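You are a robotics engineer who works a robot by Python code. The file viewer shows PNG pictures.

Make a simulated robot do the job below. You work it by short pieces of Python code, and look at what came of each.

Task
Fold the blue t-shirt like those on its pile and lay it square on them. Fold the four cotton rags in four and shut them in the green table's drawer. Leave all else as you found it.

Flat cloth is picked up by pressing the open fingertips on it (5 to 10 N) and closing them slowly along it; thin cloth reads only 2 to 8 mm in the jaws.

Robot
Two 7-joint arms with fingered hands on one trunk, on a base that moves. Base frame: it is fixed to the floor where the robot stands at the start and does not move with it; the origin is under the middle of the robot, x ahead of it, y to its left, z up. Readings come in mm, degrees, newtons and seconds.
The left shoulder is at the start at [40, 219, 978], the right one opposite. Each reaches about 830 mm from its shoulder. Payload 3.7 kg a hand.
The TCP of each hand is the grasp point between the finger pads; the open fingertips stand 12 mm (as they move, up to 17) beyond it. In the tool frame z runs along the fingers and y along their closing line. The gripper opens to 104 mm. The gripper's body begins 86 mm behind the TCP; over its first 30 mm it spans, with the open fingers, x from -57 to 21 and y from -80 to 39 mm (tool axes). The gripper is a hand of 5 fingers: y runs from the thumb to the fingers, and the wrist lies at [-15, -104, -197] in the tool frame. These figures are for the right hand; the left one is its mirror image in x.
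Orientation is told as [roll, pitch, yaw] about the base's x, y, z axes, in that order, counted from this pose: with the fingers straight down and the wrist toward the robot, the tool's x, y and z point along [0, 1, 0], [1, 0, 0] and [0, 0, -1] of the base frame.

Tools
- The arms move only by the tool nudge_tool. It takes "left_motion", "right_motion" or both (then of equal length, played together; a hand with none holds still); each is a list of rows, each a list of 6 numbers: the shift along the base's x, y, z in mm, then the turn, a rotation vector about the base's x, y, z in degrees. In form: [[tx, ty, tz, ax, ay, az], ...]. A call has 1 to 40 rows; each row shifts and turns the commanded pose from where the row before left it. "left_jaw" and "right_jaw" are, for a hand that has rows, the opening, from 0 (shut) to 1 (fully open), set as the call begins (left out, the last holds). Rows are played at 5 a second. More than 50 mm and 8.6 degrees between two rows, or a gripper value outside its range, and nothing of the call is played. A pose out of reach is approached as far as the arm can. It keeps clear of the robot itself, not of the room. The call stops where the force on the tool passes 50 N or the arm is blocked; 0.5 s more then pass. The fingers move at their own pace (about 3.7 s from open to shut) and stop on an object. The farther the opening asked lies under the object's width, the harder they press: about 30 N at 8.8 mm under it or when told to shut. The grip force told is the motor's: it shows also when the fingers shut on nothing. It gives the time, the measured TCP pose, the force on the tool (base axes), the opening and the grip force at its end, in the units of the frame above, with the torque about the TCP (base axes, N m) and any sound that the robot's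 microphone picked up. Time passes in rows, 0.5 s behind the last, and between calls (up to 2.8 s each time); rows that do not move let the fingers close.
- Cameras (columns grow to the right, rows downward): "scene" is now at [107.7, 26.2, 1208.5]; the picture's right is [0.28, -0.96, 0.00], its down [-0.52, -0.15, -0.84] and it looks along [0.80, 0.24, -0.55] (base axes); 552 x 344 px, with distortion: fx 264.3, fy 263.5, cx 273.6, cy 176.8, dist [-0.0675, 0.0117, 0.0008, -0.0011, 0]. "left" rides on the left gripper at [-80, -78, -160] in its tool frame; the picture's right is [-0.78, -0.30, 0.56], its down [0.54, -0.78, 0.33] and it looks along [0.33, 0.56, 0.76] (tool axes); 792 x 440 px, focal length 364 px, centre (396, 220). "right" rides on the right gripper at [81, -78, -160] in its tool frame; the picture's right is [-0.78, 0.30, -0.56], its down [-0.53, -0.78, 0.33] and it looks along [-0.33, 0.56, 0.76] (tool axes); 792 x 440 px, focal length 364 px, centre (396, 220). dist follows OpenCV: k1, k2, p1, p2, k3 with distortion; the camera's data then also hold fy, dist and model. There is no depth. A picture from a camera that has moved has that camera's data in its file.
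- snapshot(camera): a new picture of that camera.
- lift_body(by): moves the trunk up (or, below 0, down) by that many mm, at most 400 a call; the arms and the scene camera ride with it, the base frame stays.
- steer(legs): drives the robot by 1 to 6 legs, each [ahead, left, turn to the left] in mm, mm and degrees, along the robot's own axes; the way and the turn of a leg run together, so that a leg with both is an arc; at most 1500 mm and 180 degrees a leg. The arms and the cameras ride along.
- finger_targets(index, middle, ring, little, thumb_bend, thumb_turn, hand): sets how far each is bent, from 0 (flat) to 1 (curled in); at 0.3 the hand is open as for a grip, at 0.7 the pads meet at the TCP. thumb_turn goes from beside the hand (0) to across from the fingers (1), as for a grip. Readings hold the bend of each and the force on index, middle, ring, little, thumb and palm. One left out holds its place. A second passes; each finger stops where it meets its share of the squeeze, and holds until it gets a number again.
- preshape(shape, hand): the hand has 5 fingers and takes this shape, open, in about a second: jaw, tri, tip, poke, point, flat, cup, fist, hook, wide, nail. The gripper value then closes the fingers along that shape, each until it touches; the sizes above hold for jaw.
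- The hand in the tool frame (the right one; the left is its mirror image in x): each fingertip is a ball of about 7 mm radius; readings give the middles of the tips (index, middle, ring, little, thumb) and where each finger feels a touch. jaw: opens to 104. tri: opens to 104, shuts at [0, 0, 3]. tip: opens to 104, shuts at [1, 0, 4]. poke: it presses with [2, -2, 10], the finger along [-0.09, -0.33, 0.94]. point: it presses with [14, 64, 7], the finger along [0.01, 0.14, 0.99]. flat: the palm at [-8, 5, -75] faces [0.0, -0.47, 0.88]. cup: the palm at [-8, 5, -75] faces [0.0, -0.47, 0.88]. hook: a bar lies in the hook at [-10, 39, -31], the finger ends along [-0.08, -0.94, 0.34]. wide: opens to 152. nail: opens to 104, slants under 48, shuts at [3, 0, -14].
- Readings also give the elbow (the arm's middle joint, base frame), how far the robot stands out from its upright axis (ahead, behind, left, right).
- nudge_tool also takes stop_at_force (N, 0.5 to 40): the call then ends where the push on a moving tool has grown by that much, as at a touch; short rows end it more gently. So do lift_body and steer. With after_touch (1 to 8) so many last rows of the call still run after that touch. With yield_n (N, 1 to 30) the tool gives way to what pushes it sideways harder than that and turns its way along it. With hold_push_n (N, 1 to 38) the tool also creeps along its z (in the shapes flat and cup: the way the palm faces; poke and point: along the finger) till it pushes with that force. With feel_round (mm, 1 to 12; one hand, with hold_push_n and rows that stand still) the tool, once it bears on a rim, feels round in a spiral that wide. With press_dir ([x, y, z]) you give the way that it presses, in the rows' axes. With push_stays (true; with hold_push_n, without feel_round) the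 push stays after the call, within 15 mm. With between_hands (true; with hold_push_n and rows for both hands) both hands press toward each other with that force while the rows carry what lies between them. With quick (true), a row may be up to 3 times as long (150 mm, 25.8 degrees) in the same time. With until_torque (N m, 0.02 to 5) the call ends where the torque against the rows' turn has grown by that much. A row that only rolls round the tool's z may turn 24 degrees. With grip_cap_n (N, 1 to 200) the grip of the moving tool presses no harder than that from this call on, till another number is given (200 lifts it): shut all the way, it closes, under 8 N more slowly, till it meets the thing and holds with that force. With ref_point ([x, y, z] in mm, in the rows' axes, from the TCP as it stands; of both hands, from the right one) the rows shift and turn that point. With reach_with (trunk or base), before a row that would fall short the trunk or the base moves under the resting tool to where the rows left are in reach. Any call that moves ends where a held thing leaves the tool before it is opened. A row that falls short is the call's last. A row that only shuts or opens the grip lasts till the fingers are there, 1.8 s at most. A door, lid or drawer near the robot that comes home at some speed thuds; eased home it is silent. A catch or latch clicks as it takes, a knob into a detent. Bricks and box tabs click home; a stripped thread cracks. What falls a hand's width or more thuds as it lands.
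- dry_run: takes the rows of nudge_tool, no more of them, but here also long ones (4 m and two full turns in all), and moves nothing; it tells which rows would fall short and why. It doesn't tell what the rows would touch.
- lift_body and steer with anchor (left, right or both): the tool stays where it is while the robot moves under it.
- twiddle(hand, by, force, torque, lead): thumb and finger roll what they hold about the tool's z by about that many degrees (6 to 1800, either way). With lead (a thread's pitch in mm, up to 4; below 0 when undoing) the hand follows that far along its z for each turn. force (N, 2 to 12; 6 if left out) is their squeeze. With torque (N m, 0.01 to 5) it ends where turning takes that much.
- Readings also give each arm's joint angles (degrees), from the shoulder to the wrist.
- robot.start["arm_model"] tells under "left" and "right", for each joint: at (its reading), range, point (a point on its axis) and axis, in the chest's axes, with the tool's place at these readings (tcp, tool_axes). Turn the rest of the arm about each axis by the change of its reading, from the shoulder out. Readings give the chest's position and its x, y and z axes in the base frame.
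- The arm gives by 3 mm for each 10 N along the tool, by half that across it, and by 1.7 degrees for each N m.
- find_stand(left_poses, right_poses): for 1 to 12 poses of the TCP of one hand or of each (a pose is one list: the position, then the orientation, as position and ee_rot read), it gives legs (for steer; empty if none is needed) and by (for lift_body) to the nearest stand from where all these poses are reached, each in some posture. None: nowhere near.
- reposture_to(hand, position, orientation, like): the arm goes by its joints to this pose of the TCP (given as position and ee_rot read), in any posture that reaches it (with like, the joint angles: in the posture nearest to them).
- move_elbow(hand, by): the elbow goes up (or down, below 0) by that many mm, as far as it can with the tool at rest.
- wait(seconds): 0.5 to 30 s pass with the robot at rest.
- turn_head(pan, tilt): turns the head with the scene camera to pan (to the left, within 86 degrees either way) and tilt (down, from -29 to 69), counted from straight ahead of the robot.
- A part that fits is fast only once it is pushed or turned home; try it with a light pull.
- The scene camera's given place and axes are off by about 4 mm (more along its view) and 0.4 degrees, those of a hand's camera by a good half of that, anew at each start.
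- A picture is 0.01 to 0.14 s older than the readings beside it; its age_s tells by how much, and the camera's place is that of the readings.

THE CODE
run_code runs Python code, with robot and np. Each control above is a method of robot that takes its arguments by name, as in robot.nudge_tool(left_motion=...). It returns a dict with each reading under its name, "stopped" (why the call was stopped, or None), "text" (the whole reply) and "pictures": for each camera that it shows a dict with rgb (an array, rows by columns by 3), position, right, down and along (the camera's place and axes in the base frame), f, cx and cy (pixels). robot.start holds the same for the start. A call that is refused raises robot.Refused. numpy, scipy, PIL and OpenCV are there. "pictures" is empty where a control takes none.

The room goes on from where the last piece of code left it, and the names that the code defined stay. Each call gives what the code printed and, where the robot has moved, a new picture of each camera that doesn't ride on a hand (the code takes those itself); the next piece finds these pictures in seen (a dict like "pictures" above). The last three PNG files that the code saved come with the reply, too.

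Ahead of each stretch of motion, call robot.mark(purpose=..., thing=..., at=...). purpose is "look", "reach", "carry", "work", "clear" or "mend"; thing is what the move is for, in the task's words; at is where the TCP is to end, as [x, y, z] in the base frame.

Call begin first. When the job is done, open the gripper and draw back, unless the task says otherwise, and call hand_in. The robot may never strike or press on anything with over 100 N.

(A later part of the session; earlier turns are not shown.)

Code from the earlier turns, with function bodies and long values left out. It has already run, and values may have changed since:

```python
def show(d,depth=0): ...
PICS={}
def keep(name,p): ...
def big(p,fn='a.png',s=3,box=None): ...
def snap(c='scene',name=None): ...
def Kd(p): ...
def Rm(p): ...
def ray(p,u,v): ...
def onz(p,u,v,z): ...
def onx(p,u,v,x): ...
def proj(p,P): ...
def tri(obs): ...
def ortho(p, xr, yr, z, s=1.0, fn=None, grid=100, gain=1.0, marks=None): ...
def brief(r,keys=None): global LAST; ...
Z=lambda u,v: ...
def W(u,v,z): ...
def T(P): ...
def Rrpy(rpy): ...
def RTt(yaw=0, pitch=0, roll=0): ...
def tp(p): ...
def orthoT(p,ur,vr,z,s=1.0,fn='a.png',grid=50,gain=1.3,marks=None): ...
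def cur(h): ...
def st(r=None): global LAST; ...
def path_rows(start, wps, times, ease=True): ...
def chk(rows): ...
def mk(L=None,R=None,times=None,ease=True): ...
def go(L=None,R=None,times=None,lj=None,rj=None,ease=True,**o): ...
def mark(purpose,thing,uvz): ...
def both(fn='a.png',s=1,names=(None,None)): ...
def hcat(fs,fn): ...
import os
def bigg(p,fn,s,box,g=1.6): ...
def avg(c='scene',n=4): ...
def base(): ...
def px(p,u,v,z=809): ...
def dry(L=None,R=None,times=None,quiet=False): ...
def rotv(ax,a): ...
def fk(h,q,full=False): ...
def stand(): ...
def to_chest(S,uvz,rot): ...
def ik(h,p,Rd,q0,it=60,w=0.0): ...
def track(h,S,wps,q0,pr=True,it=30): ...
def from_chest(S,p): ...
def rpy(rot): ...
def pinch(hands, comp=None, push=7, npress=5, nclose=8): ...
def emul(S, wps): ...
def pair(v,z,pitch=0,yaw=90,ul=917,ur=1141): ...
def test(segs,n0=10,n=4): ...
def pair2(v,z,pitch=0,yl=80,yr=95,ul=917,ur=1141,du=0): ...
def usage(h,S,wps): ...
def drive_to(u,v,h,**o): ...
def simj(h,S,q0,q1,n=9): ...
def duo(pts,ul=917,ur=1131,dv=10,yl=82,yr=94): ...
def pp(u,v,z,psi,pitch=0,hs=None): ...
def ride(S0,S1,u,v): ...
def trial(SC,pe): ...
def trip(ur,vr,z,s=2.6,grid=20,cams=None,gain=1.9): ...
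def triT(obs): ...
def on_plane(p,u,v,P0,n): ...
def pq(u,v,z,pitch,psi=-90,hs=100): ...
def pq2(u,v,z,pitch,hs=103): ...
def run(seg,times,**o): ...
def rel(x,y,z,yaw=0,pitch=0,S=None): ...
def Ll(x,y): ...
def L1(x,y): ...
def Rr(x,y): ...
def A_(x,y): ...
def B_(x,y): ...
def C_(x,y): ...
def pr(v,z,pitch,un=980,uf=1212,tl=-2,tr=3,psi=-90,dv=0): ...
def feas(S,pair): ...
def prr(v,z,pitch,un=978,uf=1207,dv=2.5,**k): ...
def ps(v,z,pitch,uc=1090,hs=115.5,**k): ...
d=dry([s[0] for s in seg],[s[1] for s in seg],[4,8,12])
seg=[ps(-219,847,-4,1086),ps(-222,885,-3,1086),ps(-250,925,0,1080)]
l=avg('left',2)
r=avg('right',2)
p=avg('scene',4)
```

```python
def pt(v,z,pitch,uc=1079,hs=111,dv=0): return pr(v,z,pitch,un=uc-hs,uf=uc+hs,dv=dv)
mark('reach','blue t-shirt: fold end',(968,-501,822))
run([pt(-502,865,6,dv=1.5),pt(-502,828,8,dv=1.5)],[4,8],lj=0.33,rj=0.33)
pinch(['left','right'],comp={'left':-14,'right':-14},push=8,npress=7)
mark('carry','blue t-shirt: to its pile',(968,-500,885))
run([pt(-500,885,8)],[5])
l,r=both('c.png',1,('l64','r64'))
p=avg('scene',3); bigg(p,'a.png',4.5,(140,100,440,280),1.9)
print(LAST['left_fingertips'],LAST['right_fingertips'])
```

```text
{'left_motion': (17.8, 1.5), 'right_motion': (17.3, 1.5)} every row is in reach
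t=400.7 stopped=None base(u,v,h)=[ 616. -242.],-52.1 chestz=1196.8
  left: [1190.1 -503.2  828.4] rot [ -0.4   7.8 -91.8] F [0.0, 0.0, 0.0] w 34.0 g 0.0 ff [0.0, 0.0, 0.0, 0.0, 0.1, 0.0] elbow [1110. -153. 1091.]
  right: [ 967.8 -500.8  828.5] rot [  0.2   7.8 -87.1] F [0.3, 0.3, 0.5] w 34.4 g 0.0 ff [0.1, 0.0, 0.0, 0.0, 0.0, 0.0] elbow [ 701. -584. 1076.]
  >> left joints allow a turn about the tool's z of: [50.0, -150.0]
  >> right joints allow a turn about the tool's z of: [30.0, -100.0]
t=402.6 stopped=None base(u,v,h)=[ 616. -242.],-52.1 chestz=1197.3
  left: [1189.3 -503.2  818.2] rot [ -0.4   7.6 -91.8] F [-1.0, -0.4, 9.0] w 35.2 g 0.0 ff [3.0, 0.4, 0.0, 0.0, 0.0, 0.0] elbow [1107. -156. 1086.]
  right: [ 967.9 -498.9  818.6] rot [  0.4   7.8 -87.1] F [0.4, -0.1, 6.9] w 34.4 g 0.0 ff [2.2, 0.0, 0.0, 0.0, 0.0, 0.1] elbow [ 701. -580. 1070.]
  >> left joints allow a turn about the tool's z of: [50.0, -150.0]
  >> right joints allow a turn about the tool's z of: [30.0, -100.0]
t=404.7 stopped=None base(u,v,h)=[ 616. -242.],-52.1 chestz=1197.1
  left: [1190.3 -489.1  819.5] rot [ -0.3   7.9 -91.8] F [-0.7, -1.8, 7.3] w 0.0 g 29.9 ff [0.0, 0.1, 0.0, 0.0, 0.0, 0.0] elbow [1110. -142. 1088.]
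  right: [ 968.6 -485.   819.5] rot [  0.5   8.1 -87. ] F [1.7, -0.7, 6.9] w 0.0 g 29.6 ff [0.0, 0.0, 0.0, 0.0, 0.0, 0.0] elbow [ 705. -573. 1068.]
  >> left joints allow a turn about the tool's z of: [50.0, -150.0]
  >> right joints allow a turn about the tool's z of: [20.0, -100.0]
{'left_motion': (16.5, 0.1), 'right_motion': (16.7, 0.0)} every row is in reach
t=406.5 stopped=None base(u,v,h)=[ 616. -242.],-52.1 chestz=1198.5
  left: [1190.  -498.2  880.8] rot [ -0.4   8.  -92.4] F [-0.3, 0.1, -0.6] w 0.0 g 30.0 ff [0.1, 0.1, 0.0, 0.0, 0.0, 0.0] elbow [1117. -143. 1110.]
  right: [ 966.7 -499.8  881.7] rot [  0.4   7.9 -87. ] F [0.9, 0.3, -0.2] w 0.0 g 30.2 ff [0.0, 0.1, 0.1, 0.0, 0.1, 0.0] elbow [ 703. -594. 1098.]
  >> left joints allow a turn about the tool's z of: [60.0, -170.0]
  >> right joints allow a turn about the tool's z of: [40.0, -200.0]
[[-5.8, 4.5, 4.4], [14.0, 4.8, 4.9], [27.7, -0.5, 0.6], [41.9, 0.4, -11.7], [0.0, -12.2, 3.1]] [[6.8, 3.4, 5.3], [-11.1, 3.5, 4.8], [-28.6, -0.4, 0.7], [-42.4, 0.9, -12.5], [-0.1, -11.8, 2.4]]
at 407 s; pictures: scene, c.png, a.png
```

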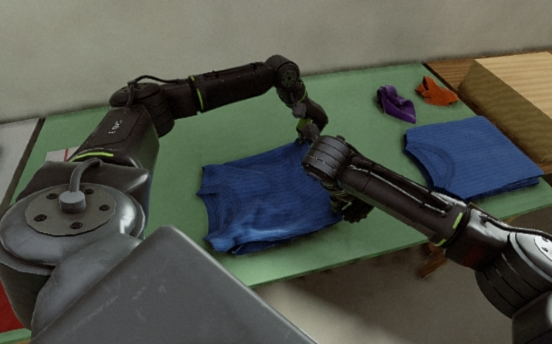

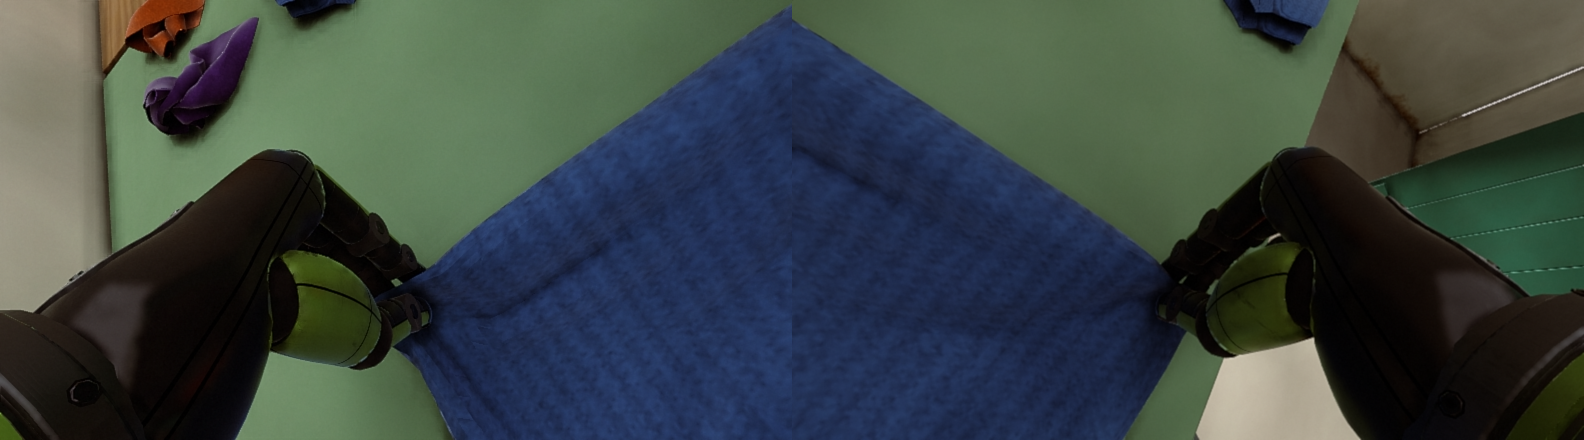

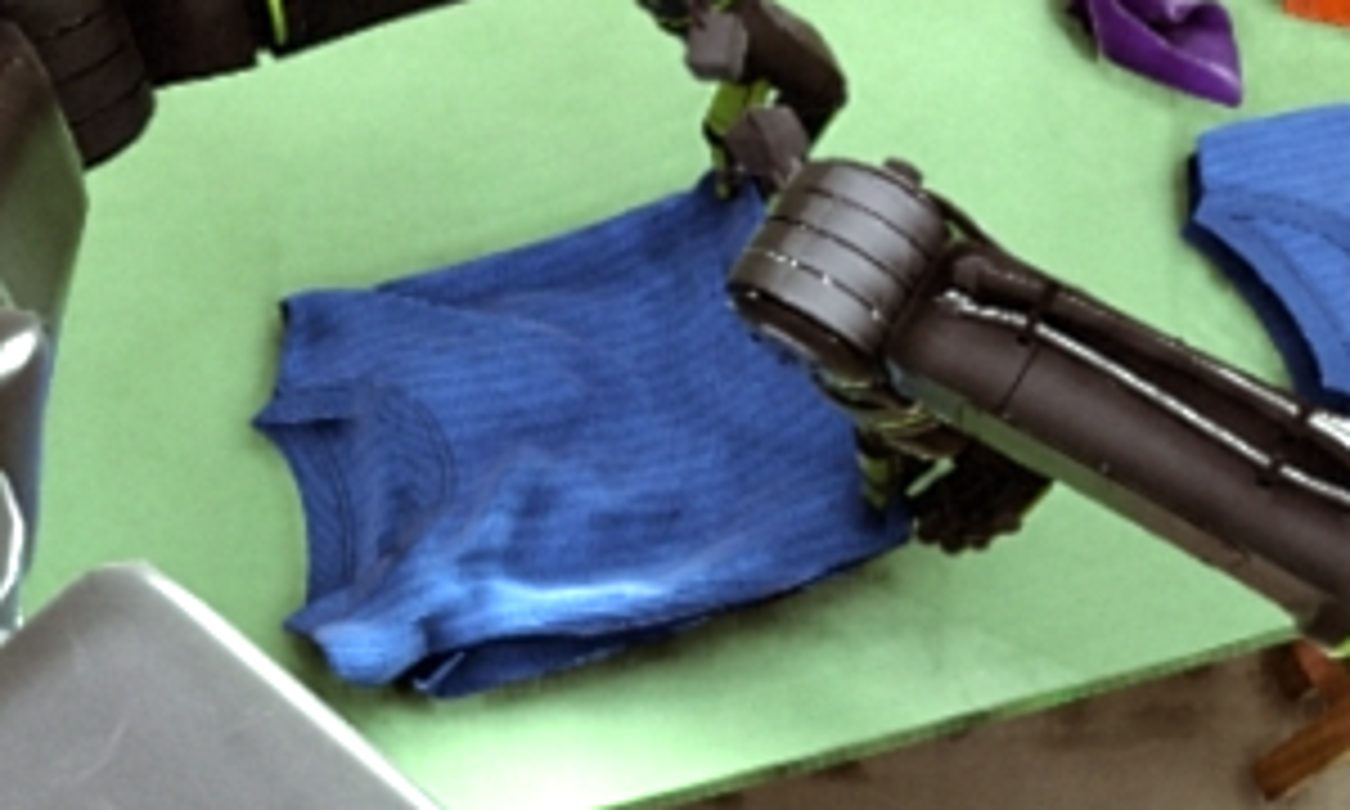

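```python
ql=np.array(LAST['left_joint angles']); qr=np.array(LAST['right_joint angles'])
S1=(616,-242,-52,1196); S2=(616,-560,-52,1196); S3=(616,-760,-52,1196)
for S,seg in ((S1,[pt(-520,1000,4,1075),pt(-520,1100,0,1072),pt(-505,1200,-5,1072)]),(S2,[pt(-823,1200,-5,1072),pt(-850,1140,-3,1072),pt(-920,1090,0,1072),pt(-975,1045,0,1072)]),(S3,[pt(-975,1045,0,1072),pt(-1050,980,5,1072),pt(-1110,900,8,1072),pt(-1130,870,8,1072)])):
    a=track('left',S,[s[0] for s in seg],ql); b=track('right',S,[s[1] for s in seg],qr); ql=a[-1][0]; qr=b[-1][0]
seg=[pt(-520,1000,4,1075),pt(-520,1100,0,1072),pt(-505,1200,-5,1072)]
d=dry([s[0] for s in seg],[s[1] for s in seg],[5,9,16])
```

```text
l [1186 -520 1000] [ 74.  52. -64.  81.  86. -70. -15.] err 0 0 elbow [244. 457. -47.]
l [1183 -520 1100] [ 86.  53. -64.  81.  92. -76. -13.] err 0 0 elbow [246. 460.  -6.]
l [1183 -505 1200] [ 98.  53. -65.  78.  98. -81. -13.] err 0 0 elbow [239. 463.  38.]
r [ 964 -520 1000] [ 106.  -11. -104.   85.   81.  -95.  129.] err 0 0 elbow [ 337. -142.   79.]
r [ 961 -520 1100] [ 122.  -12. -104.   83.   94.  -96.  123.] err 0 0 elbow [ 300. -136.  161.]
r [ 961 -505 1200] [ 135.  -15. -102.   74.  101. -102.  114.] err 0 0 elbow [ 254. -119.  212.]
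l [1183 -823 1200] [ 99.  54. -67.  78.  99. -80. -13.] err 0 0 elbow [237. 464.  41.]
l [1183 -850 1140] [ 92.  51. -68.  78.  95. -75. -13.] err 0 0 elbow [251. 455.  18.]
l [1183 -920 1090] [ 89.  38. -68.  64.  90. -73. -16.] err 0 0 elbow [300. 400.   3.]
l [1183 -975 1045] [ 85.  27. -65.  49.  85. -69. -22.] err 0 0 elbow [329. 346. -17.]
r [ 961 -823 1200] [ 135.  -15. -102.   74.  101. -102.  114.] err 0 0 elbow [ 253. -119.  212.]
r [ 961 -850 1140] [ 127.  -11. -104.   80.   96.  -98.  119.] err 0 0 elbow [ 286. -137.  183.]
r [ 961 -920 1090] [ 117.   -4. -106.   81.   86.  -94.  115.] err 0 0 elbow [ 323. -181.  138.]
r [ 961 -975 1045] [ 107.    1. -105.   79.   75.  -93.  111.] err 0 0 elbow [ 344. -208.   90.]
l [1183 -975 1045] [ 74.  65. -60.  94.  93. -70. -14.] err 0 0 elbow [185. 499. -30.]
l [ 1183 -1050   980] [ 73.  49. -65.  79.  85. -68. -14.] err 0 0 elbow [253. 447. -54.]
l [ 1183 -1110   900] [ 69.  34. -66.  59.  79. -64. -21.] err 0 0 elbow [297. 382. -87.]
l [ 1183 -1130   870] [ 67.  28. -63.  50.  77. -62. -25.] err 0 0 elbow [ 309.  352. -102.]
r [ 961 -975 1045] [ 117.  -20. -104.   84.   92.  -97.  134.] err 0 0 elbow [300. -94. 131.]
r [  961 -1050   980] [ 103.   -9. -105.   86.   79.  -94.  128.] err 0 0 elbow [ 343. -153.   64.]
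r [  961 -1110   900] [  86.   -1. -102.   80.   62.  -91.  119.] err 0 0 elbow [ 355. -194.  -24.]
r [  961 -1130   870] [ 79.   0. -98.  76.  55. -91. 115.] err 0 0 elbow [ 350. -202.  -60.]
{'left_motion': (27.0, 1.0), 'right_motion': (27.0, 1.0)} every row is in reach
at 408 s; pictures: scene
```

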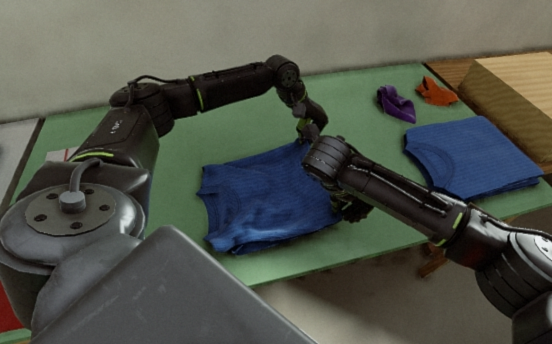

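```python
mark('carry','blue t-shirt: to its pile',(961,-823,1200))
run(seg,[5,9,17])
print(LAST['left_grasp_force'],LAST['right_grasp_force'])
if min(LAST['left_grasp_force'],LAST['right_grasp_force'])>20:
    drive_to(616,-560,-52)
st(robot.turn_head(pan=22,tilt=46))
l=avg('left',2); r=avg('right',2); p=avg('scene',4); PICS['s34']=p; PICS['l65']=l; PICS['r65']=r
bigg(p,'a.png',2.6,(0,0,552,344),1.6)
both('c.png',1)
```

```text
{'left_motion': (27.5, 1.0), 'right_motion': (27.5, 1.0)} every row is in reach
t=412.3 stopped=None base(u,v,h)=[ 616. -242.],-52.1 chestz=1197.9
  left: [1183.6 -504.4 1199.9] rot [  0.1  -4.9 -92. ] F [-0.3, 0.0, -0.8] w 0.0 g 30.6 ff [0.0, 0.1, 0.1, 0.0, 0.0, 0.0] elbow [1128. -156. 1218.]
  right: [ 961.7 -504.3 1199.5] rot [ -0.2  -5.  -86.7] F [0.4, 0.4, -0.9] w 0.0 g 29.8 ff [0.1, 0.1, 0.0, 0.0, 0.0, 0.0] elbow [ 688. -542. 1383.]
  >> left joints allow a turn about the tool's z of: [60.0, -160.0]
  >> right joints allow a turn about the tool's z of: [10.0, -190.0]
30.6 29.8
leg [ 2.509e+02 -1.959e+02  1.000e-01]
t=415.1 stopped=None base(u,v,h)=[ 617. -560.],-52.3 chestz=1197.9
  left: [1185.3 -823.1 1199.7] rot [  0.1  -4.9 -92. ] F [-0.6, -0.6, -1.1] w 0.0 g 29.9 ff [0.1, 0.0, 0.0, 0.0, 0.0, 0.0] elbow [1129. -474. 1218.]
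  right: [ 963.5 -823.2 1199.2] rot [ -0.1  -4.9 -86.7] F [0.4, 0.2, -0.6] w 0.0 g 29.8 ff [0.1, 0.0, 0.0, 0.0, 0.1, 0.0] elbow [ 690. -859. 1383.]
t=416.3 stopped=None base(u,v,h)=[ 617. -560.],-52.3 chestz=1197.9
  left: [1185.3 -822.  1199.6] rot [  0.1  -4.9 -92. ] F [-0.3, -0.4, -0.9] w 0.0 g 29.9 ff [0.0, 0.1, 0.0, 0.0, 0.0, 0.1] elbow [1130. -473. 1218.]
  right: [ 963.7 -822.7 1199.3] rot [ -0.1  -5.  -86.7] F [0.5, 0.1, -0.6] w 0.0 g 29.9 ff [0.0, 0.1, 0.0, 0.1, 0.0, 0.0] elbow [ 690. -860. 1383.]
at 418 s; pictures: scene, a.png, c.png
```

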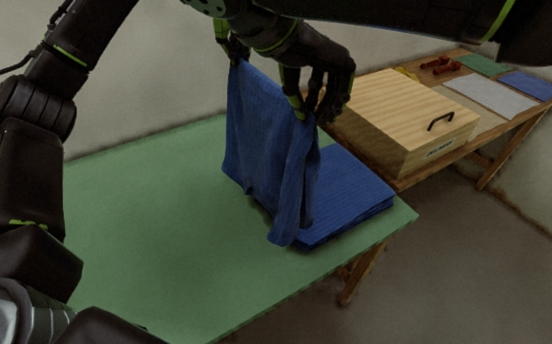

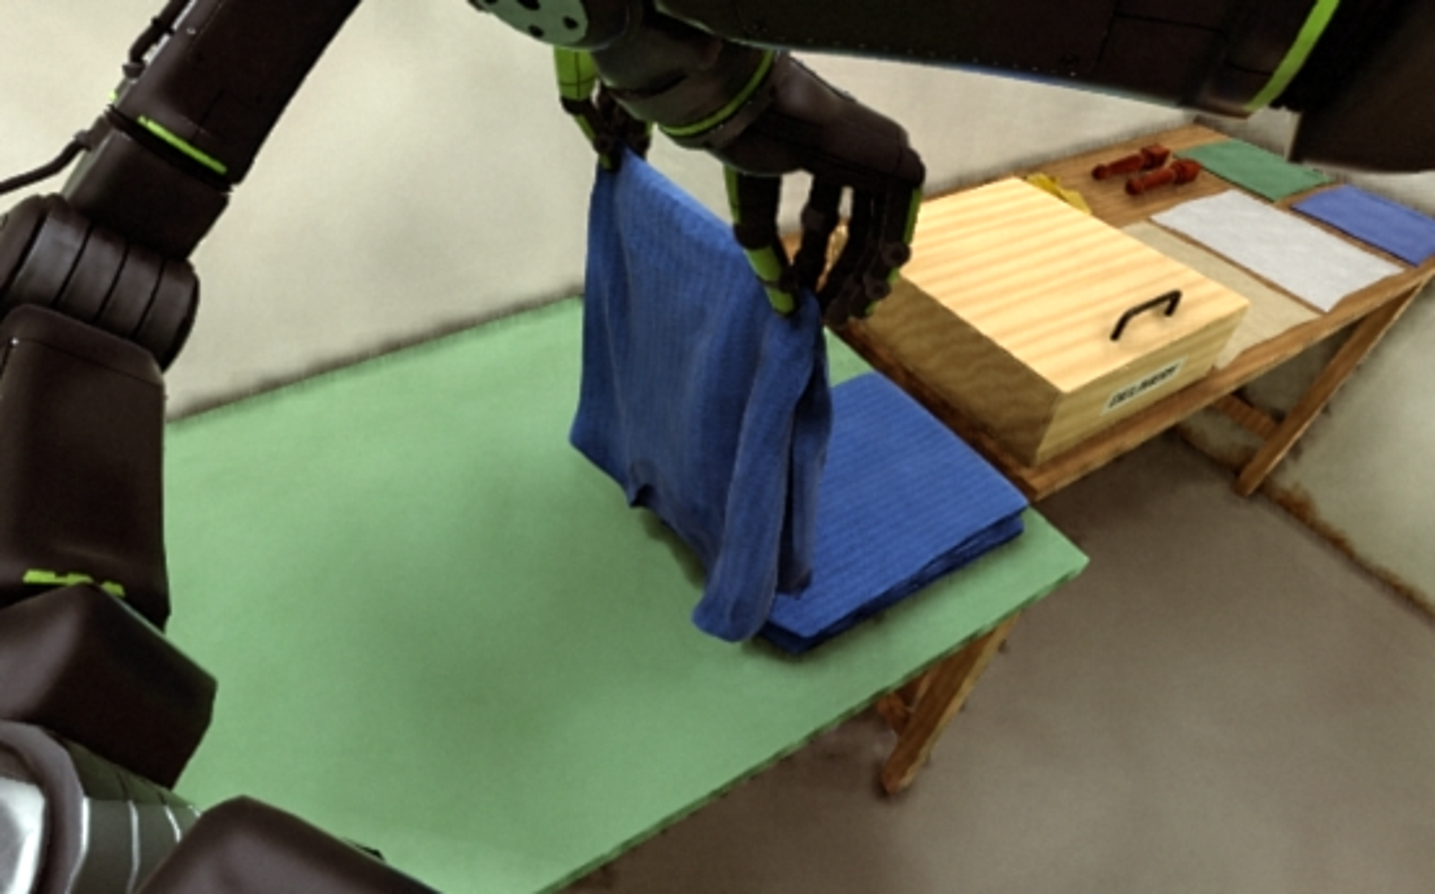

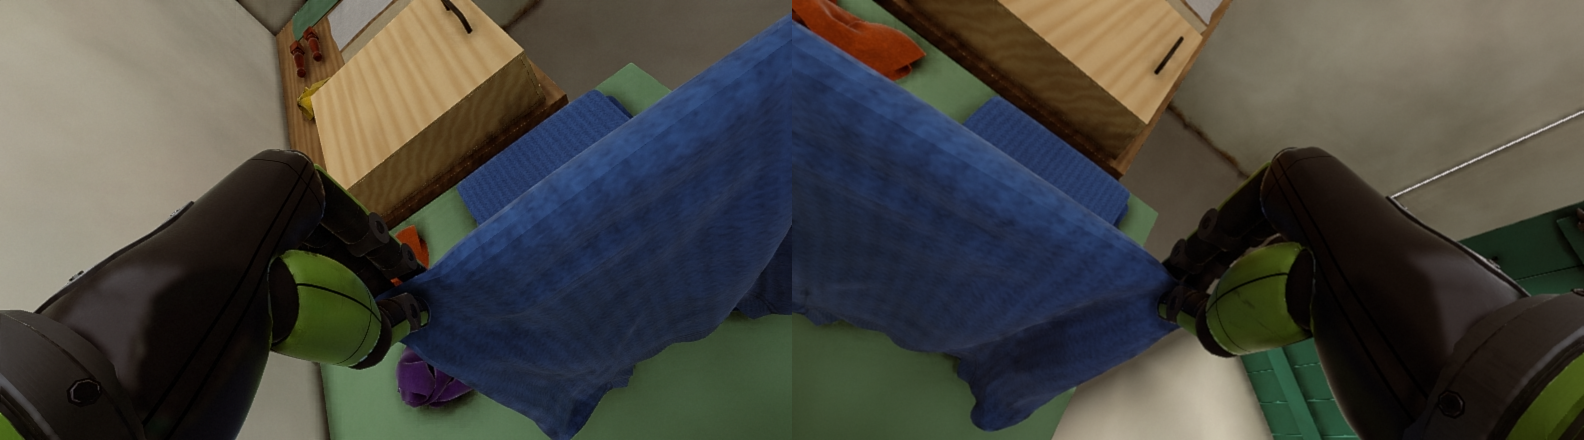

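```python
p=PICS['s34']; l=PICS['l65']; r=PICS['r65']
S_=lambda x,y:(p,x/2.6-.5,y/2.6-.5)
for n,q in dict(nr=(1028,503),fr=(877,373),nl=(808,638)).items(): print(n,px(p,q[0]/2.6-.5,q[1]/2.6-.5,838).round())
print('pile nr',triT([S_(1028,503),(l,597,89),(r,1130-792,193)]),'fr',triT([S_(877,373),(l,457,185),(r,997-792,96)]))
print('far sh',triT([S_(570,440),(l,555,440)]),'tip',triT([S_(632,505),(l,629,387)]),'near sh',triT([S_(693,620),(r,985-792,430)]),triT([S_(740,642),(r,1035-792,410)]))
print('box',triT([S_(1062,390),(l,525,51),(r,1150-792,122)]),triT([S_(1035,468),(l,547,106),(r,1120-792,160)]))
bigg(p,'a.png',7,(200,90,340,260),2.6)
bigg(l,'t1.png',3,(480,220,792,440),3); bigg(r,'t2.png',3,(0,220,312,440),3); hcat(['t1.png','t2.png'],'b.png'); os.remove('t1.png'); os.remove('t2.png')
```

```text
nr [  948. -1160.   838.]
fr [ 1210. -1159.   838.]
nl [ 936. -853.  838.]
pile nr (array([  942., -1139.,   859.]), [array([-1. , -0.2]), array([-4.8,  2.9]), array([4.5, 2.8])]) fr (array([ 1196., -1142.,   856.]), [array([-0.4, -0.6]), array([-1.2,  4. ]), array([6.4, 1.4])])
far sh (array([1228., -750.,  899.]), [array([ 1.9, -0.4]), array([1.6, 6. ])]) tip (array([1138., -773.,  869.]), [array([ 0.5, -0.1]), array([0.5, 1.3])]) near sh (array([ 966., -749.,  914.]), [array([ 0., -0.]), array([-0.,  0.])]) (array([ 932., -778.,  907.]), [array([ 1.7, -0.6]), array([-3. ,  3.3])])
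box (array([  993., -1205.,   952.]), [array([-0.4, -0.4]), array([-3.6,  1.3]), array([2.2, 3.5])]) (array([  991., -1219.,   819.]), [array([-2. ,  1.3]), array([-3.6, -3.9]), array([0.2, 1.9])])
at 418 s; pictures: a.png, b.png
```

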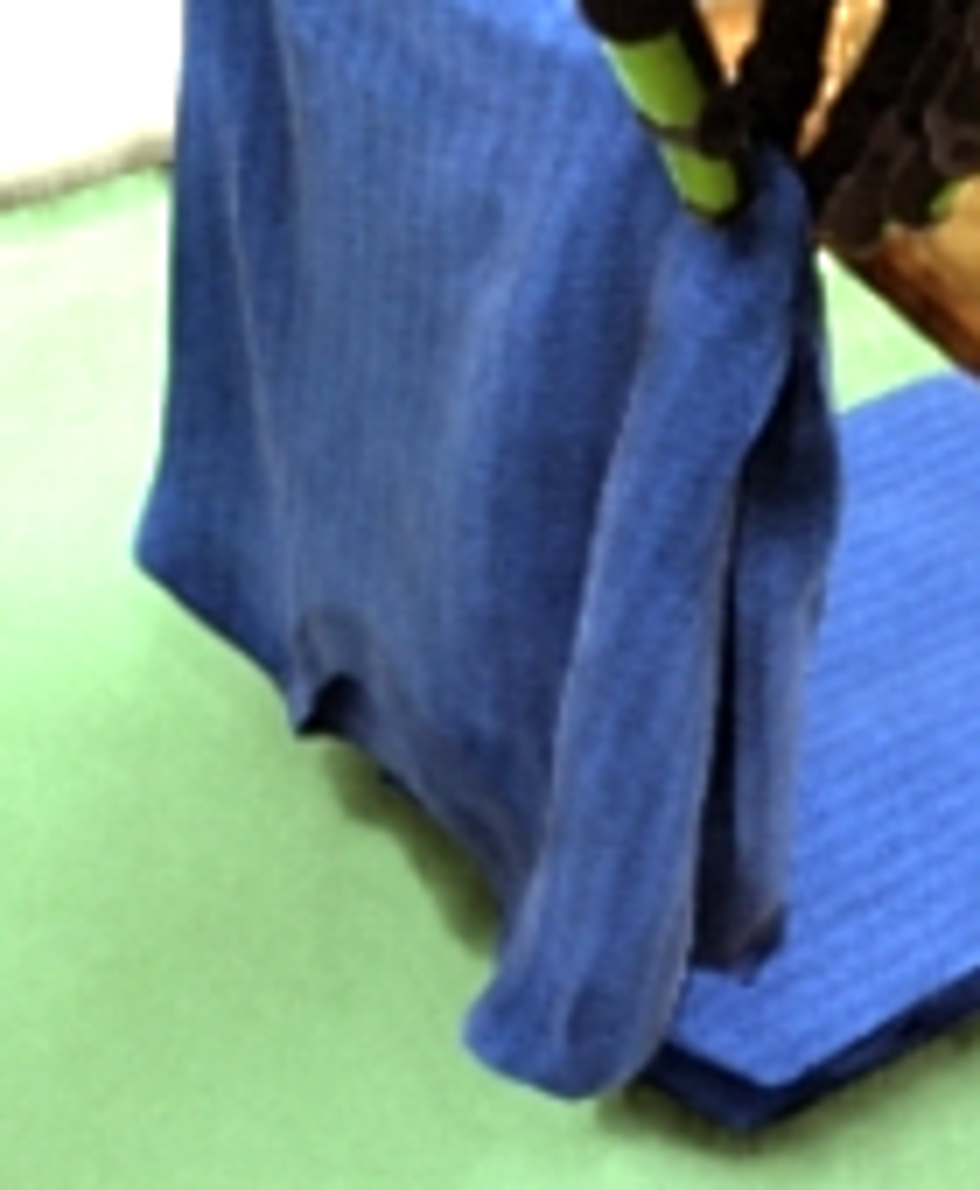

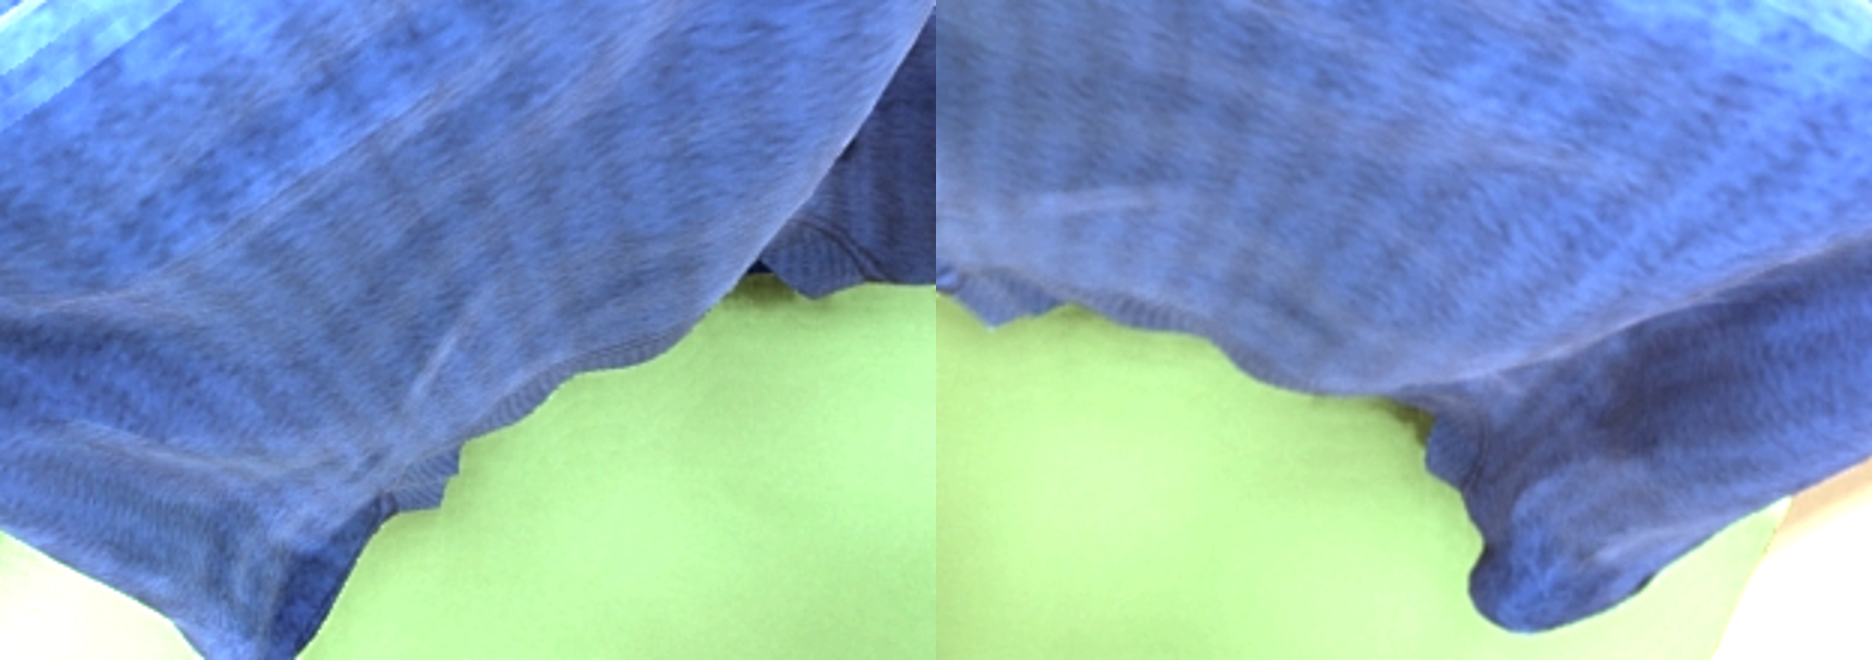

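```python
mark('carry','blue t-shirt: onto its pile',(961,-1133,862))
seg=[pt(-846,1165,-5,1072),pt(-861,1105,-4,1072),pt(-920,1072,-3,1072),pt(-972,1042,-4,1072)]
run(seg,[4,9,13,17])
l=avg('left',2); r=avg('right',2); p=avg('scene',4); PICS['s35']=p; PICS['l66']=l; PICS['r66']=r
bigg(p,'a.png',4,(130,40,470,290),1.9)
orthoT(p,(880,1300),(-1250,-700),845,2.4,'b.png',grid=50,gain=1.9)
```

```text
{'left_motion': (19.5, 0.2), 'right_motion': (19.5, 0.2)} every row is in reach
t=421.9 stopped=None base(u,v,h)=[ 617. -560.],-52.3 chestz=1198.0
  left: [1182.8 -972.2 1042.4] rot [  0.3  -3.9 -92.1] F [-0.4, -0.1, -0.7] w 0.0 g 29.8 ff [0.0, 0.0, 0.1, 0.0, 0.1, 0.1] elbow [1100. -586. 1162.]
  right: [ 960.5 -972.  1041.8] rot [ -0.1  -3.9 -86.9] F [0.8, 0.4, -0.1] w 0.0 g 30.2 ff [0.0, 0.0, 0.1, 0.0, 0.1, 0.1] elbow [ 667. -958. 1284.]
  >> left joints allow a turn about the tool's z of: [30.0, -120.0]
  >> right joints allow a turn about the tool's z of: [60.0, -170.0]
at 422 s; pictures: scene, a.png, b.png
```

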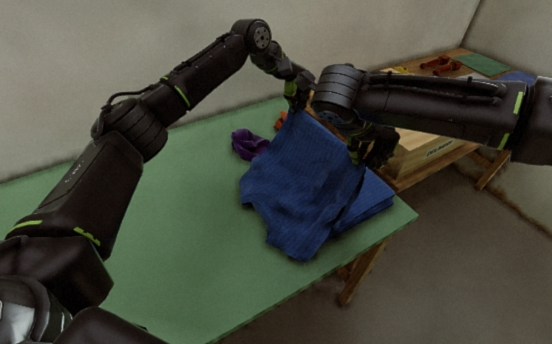

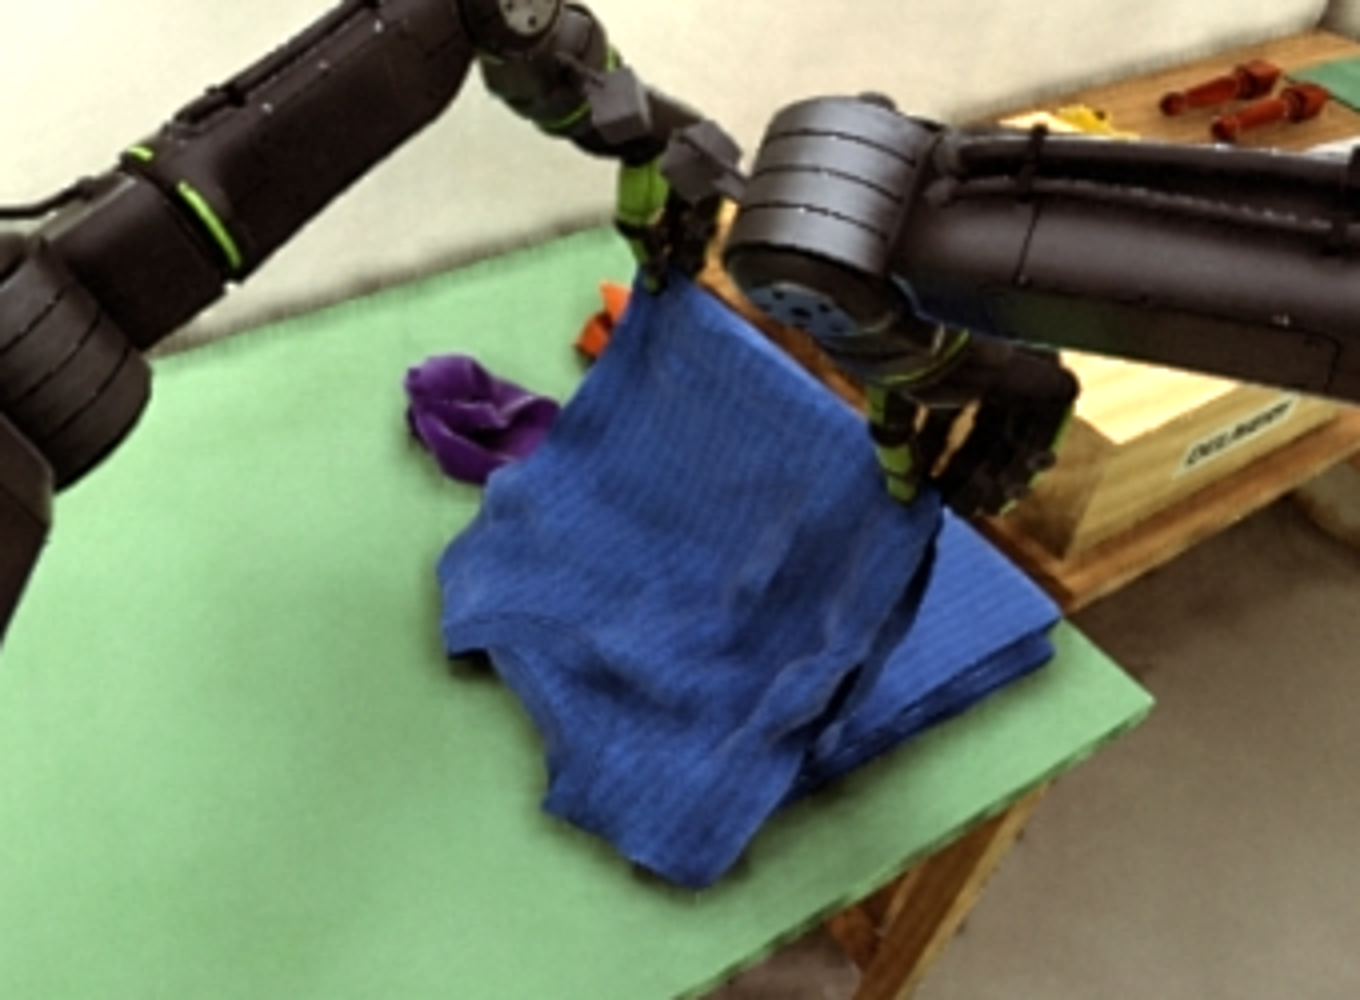

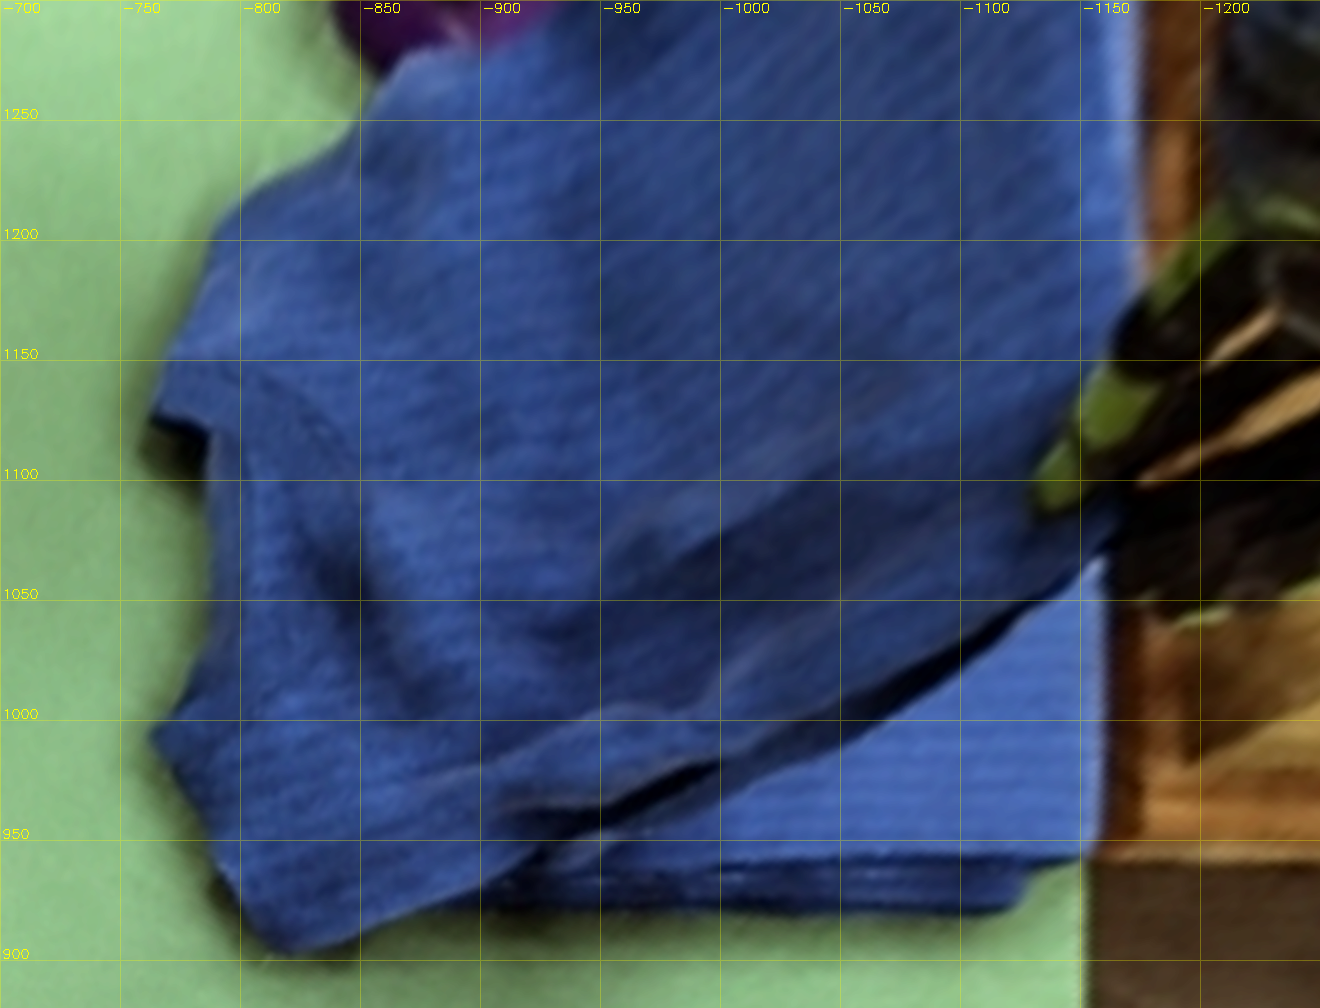

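```python
drive_to(620,-725,-52,anchor='both')
seg=[pt(-1036,1008,-4,1073),pt(-1080,955,-5,1073),pt(-1112,905,-6,1073),pt(-1128,880,-6,1073)]
run(seg,[4,8,12,15])
l=avg('left',2); r=avg('right',2); p=avg('scene',4); PICS['s36']=p; PICS['l67']=l; PICS['r67']=r
bigg(p,'a.png',4,(110,60,450,290),1.9)
orthoT(p,(880,1300),(-1250,-700),850,2.4,'b.png',grid=50,gain=1.9)
both('c.png',1)
```

```text
leg [132.3 -99.5   0.3]
t=426.7 stopped=None base(u,v,h)=[ 618. -721.],-51.6 chestz=1198.6
  left: [1184.1 -968.1 1041.6] rot [  0.4  -3.8 -91.7] F [0.1, -0.3, -0.9] w 0.0 g 29.5 ff [0.1, 0.1, 0.0, 0.1, 0.0, 0.0] elbow [1128. -577. 1153.]
  right: [ 960.9 -967.7 1041.8] rot [ -0.3  -3.8 -87. ] F [0.6, 0.0, -0.3] w 0.0 g 30.4 ff [0.0, 0.0, 0.0, 0.0, 0.0, 0.0] elbow [  730. -1051.  1289.]
{'left_motion': (20.5, 0.2), 'right_motion': (20.6, 0.2)} every row is in reach
t=430.0 stopped=None base(u,v,h)=[ 618. -721.],-51.6 chestz=1199.4
  left: [ 1183.4 -1127.6   879.9] rot [  0.3  -6.1 -92. ] F [0.0, 0.3, -0.1] w 0.0 g 30.0 ff [0.0, 0.0, 0.1, 0.0, 0.0, 0.0] elbow [1089. -730. 1083.]
  right: [  961.6 -1128.    880.1] rot [ -0.5  -6.  -87. ] F [0.6, 0.6, 0.1] w 0.0 g 30.3 ff [0.0, 0.1, 0.0, 0.0, 0.0, 0.0] elbow [  682. -1121.  1147.]
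  >> left joints allow a turn about the tool's z of: [20.0, -120.0]
  >> right joints allow a turn about the tool's z of: [60.0, -90.0]
at 430 s; pictures: scene, a.png, b.png, c.png
```

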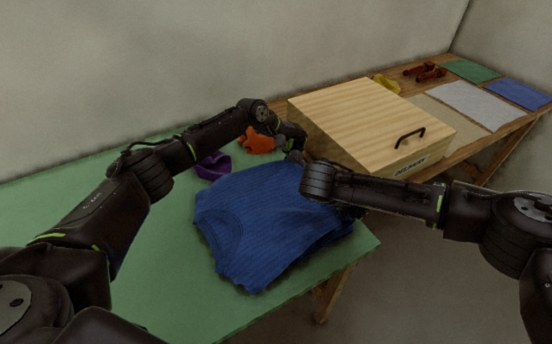

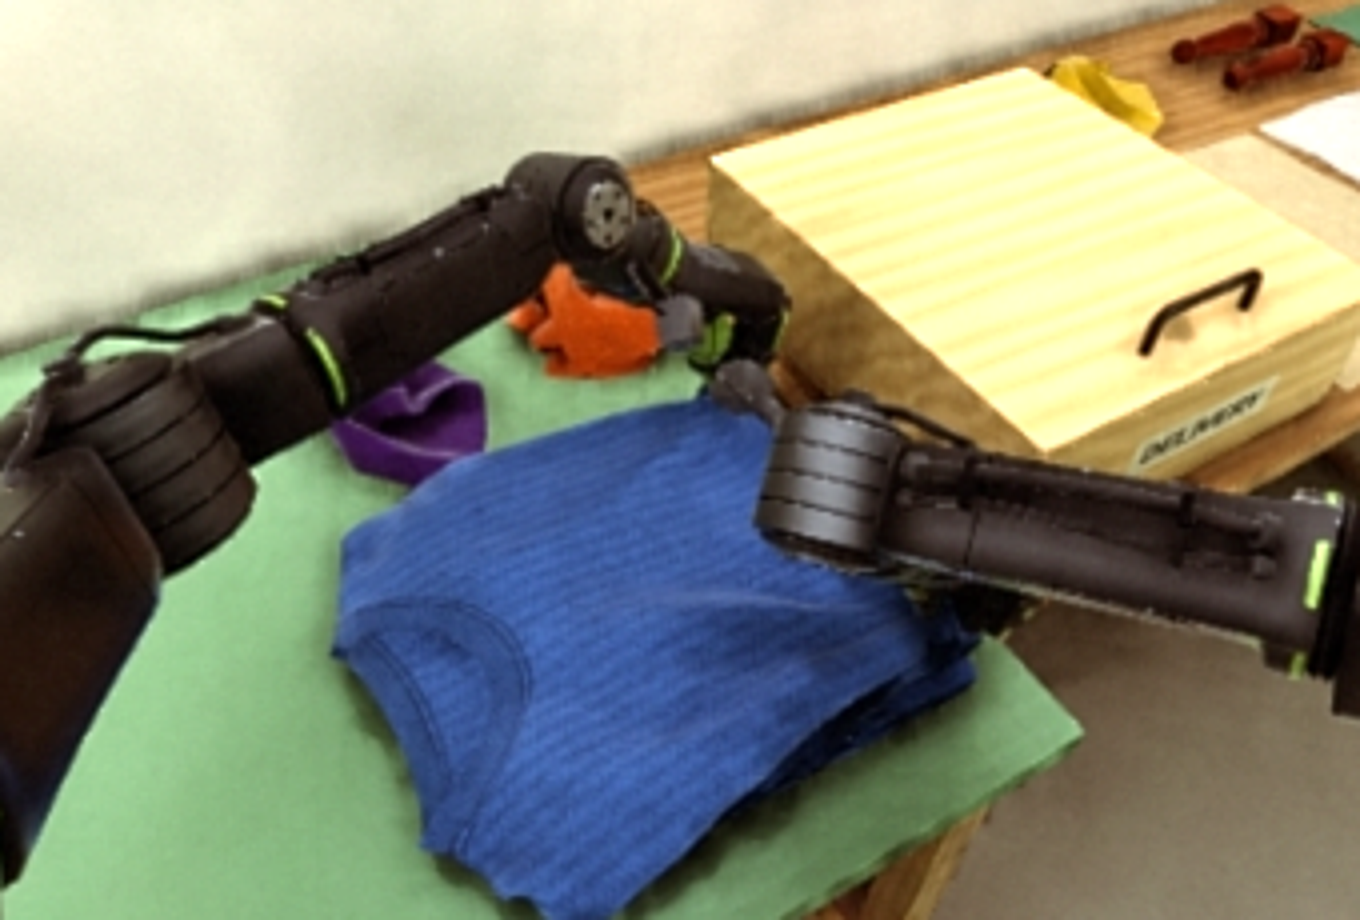

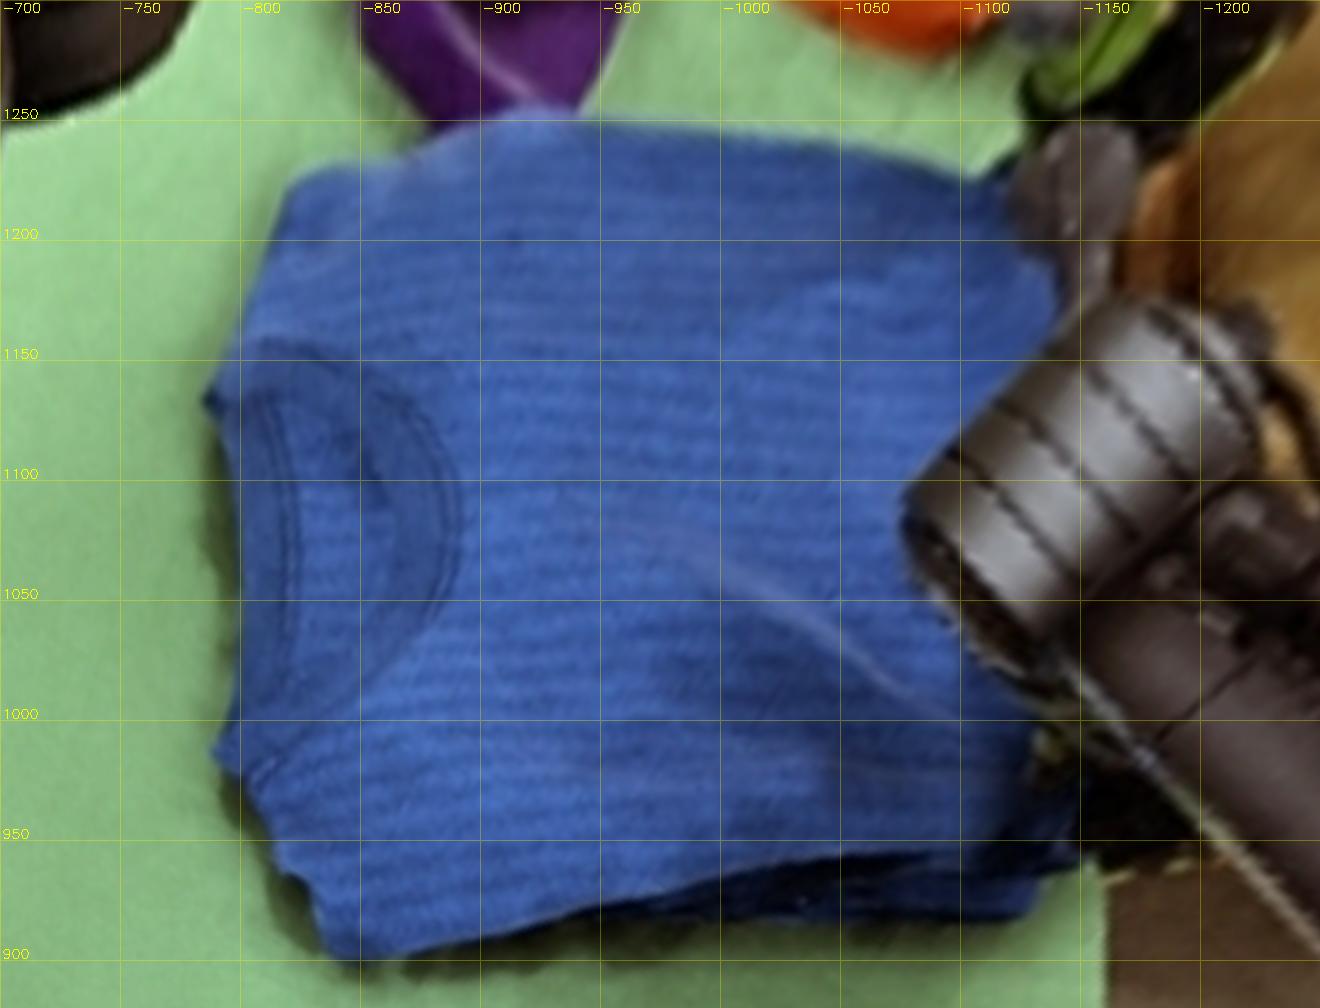

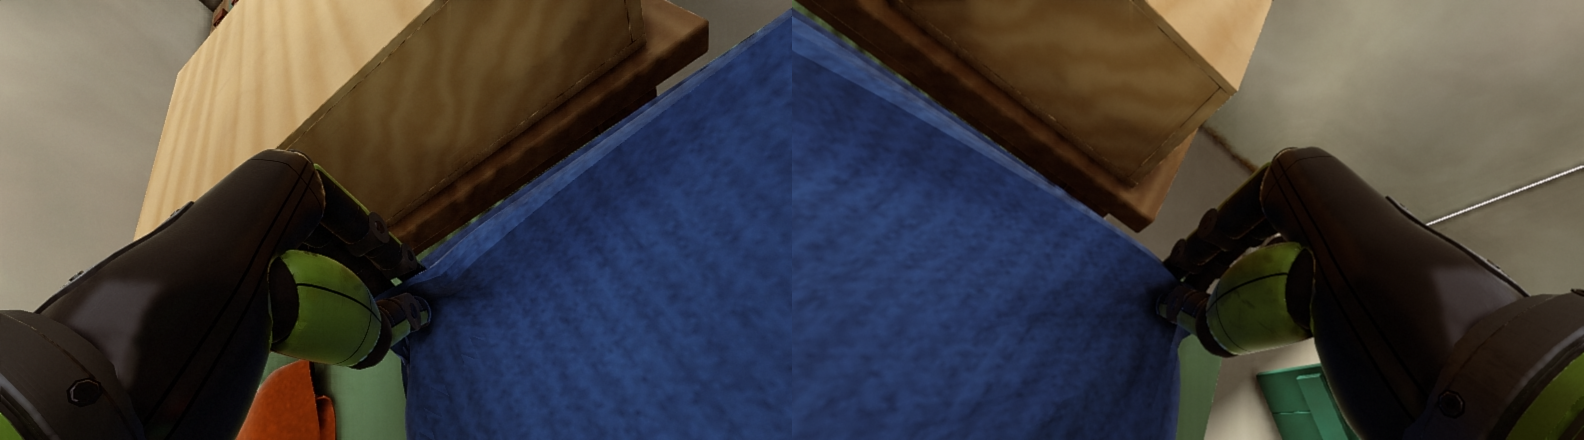

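```python
l=PICS['l67']; r=PICS['r67']; p=PICS['s36']
print('box bottom',triT([(l,642,40),(r,1133-792,187)]),'top',triT([(r,1238-792,91),(p,1045/4+109.5,452/4+59.5)]),'brown corner',triT([(l,708,21),(r,1154-792,221)]))
trip((900,1260),(-1230,-1060),838,s=3,grid=20,cams=(l,r),gain=2.4)
```

```text
box bottom (array([ 1001., -1207.,   836.]), [array([1.8, 2.1]), array([ 1.3, -1.9])]) top (array([  995., -1228.,   932.]), [array([ 0.7, -2.8]), array([-0.1,  0.6])]) brown corner (array([  976., -1192.,   835.]), [array([0.3, 0.4]), array([ 0.2, -0.3])])
at 430 s; pictures: a.png
```

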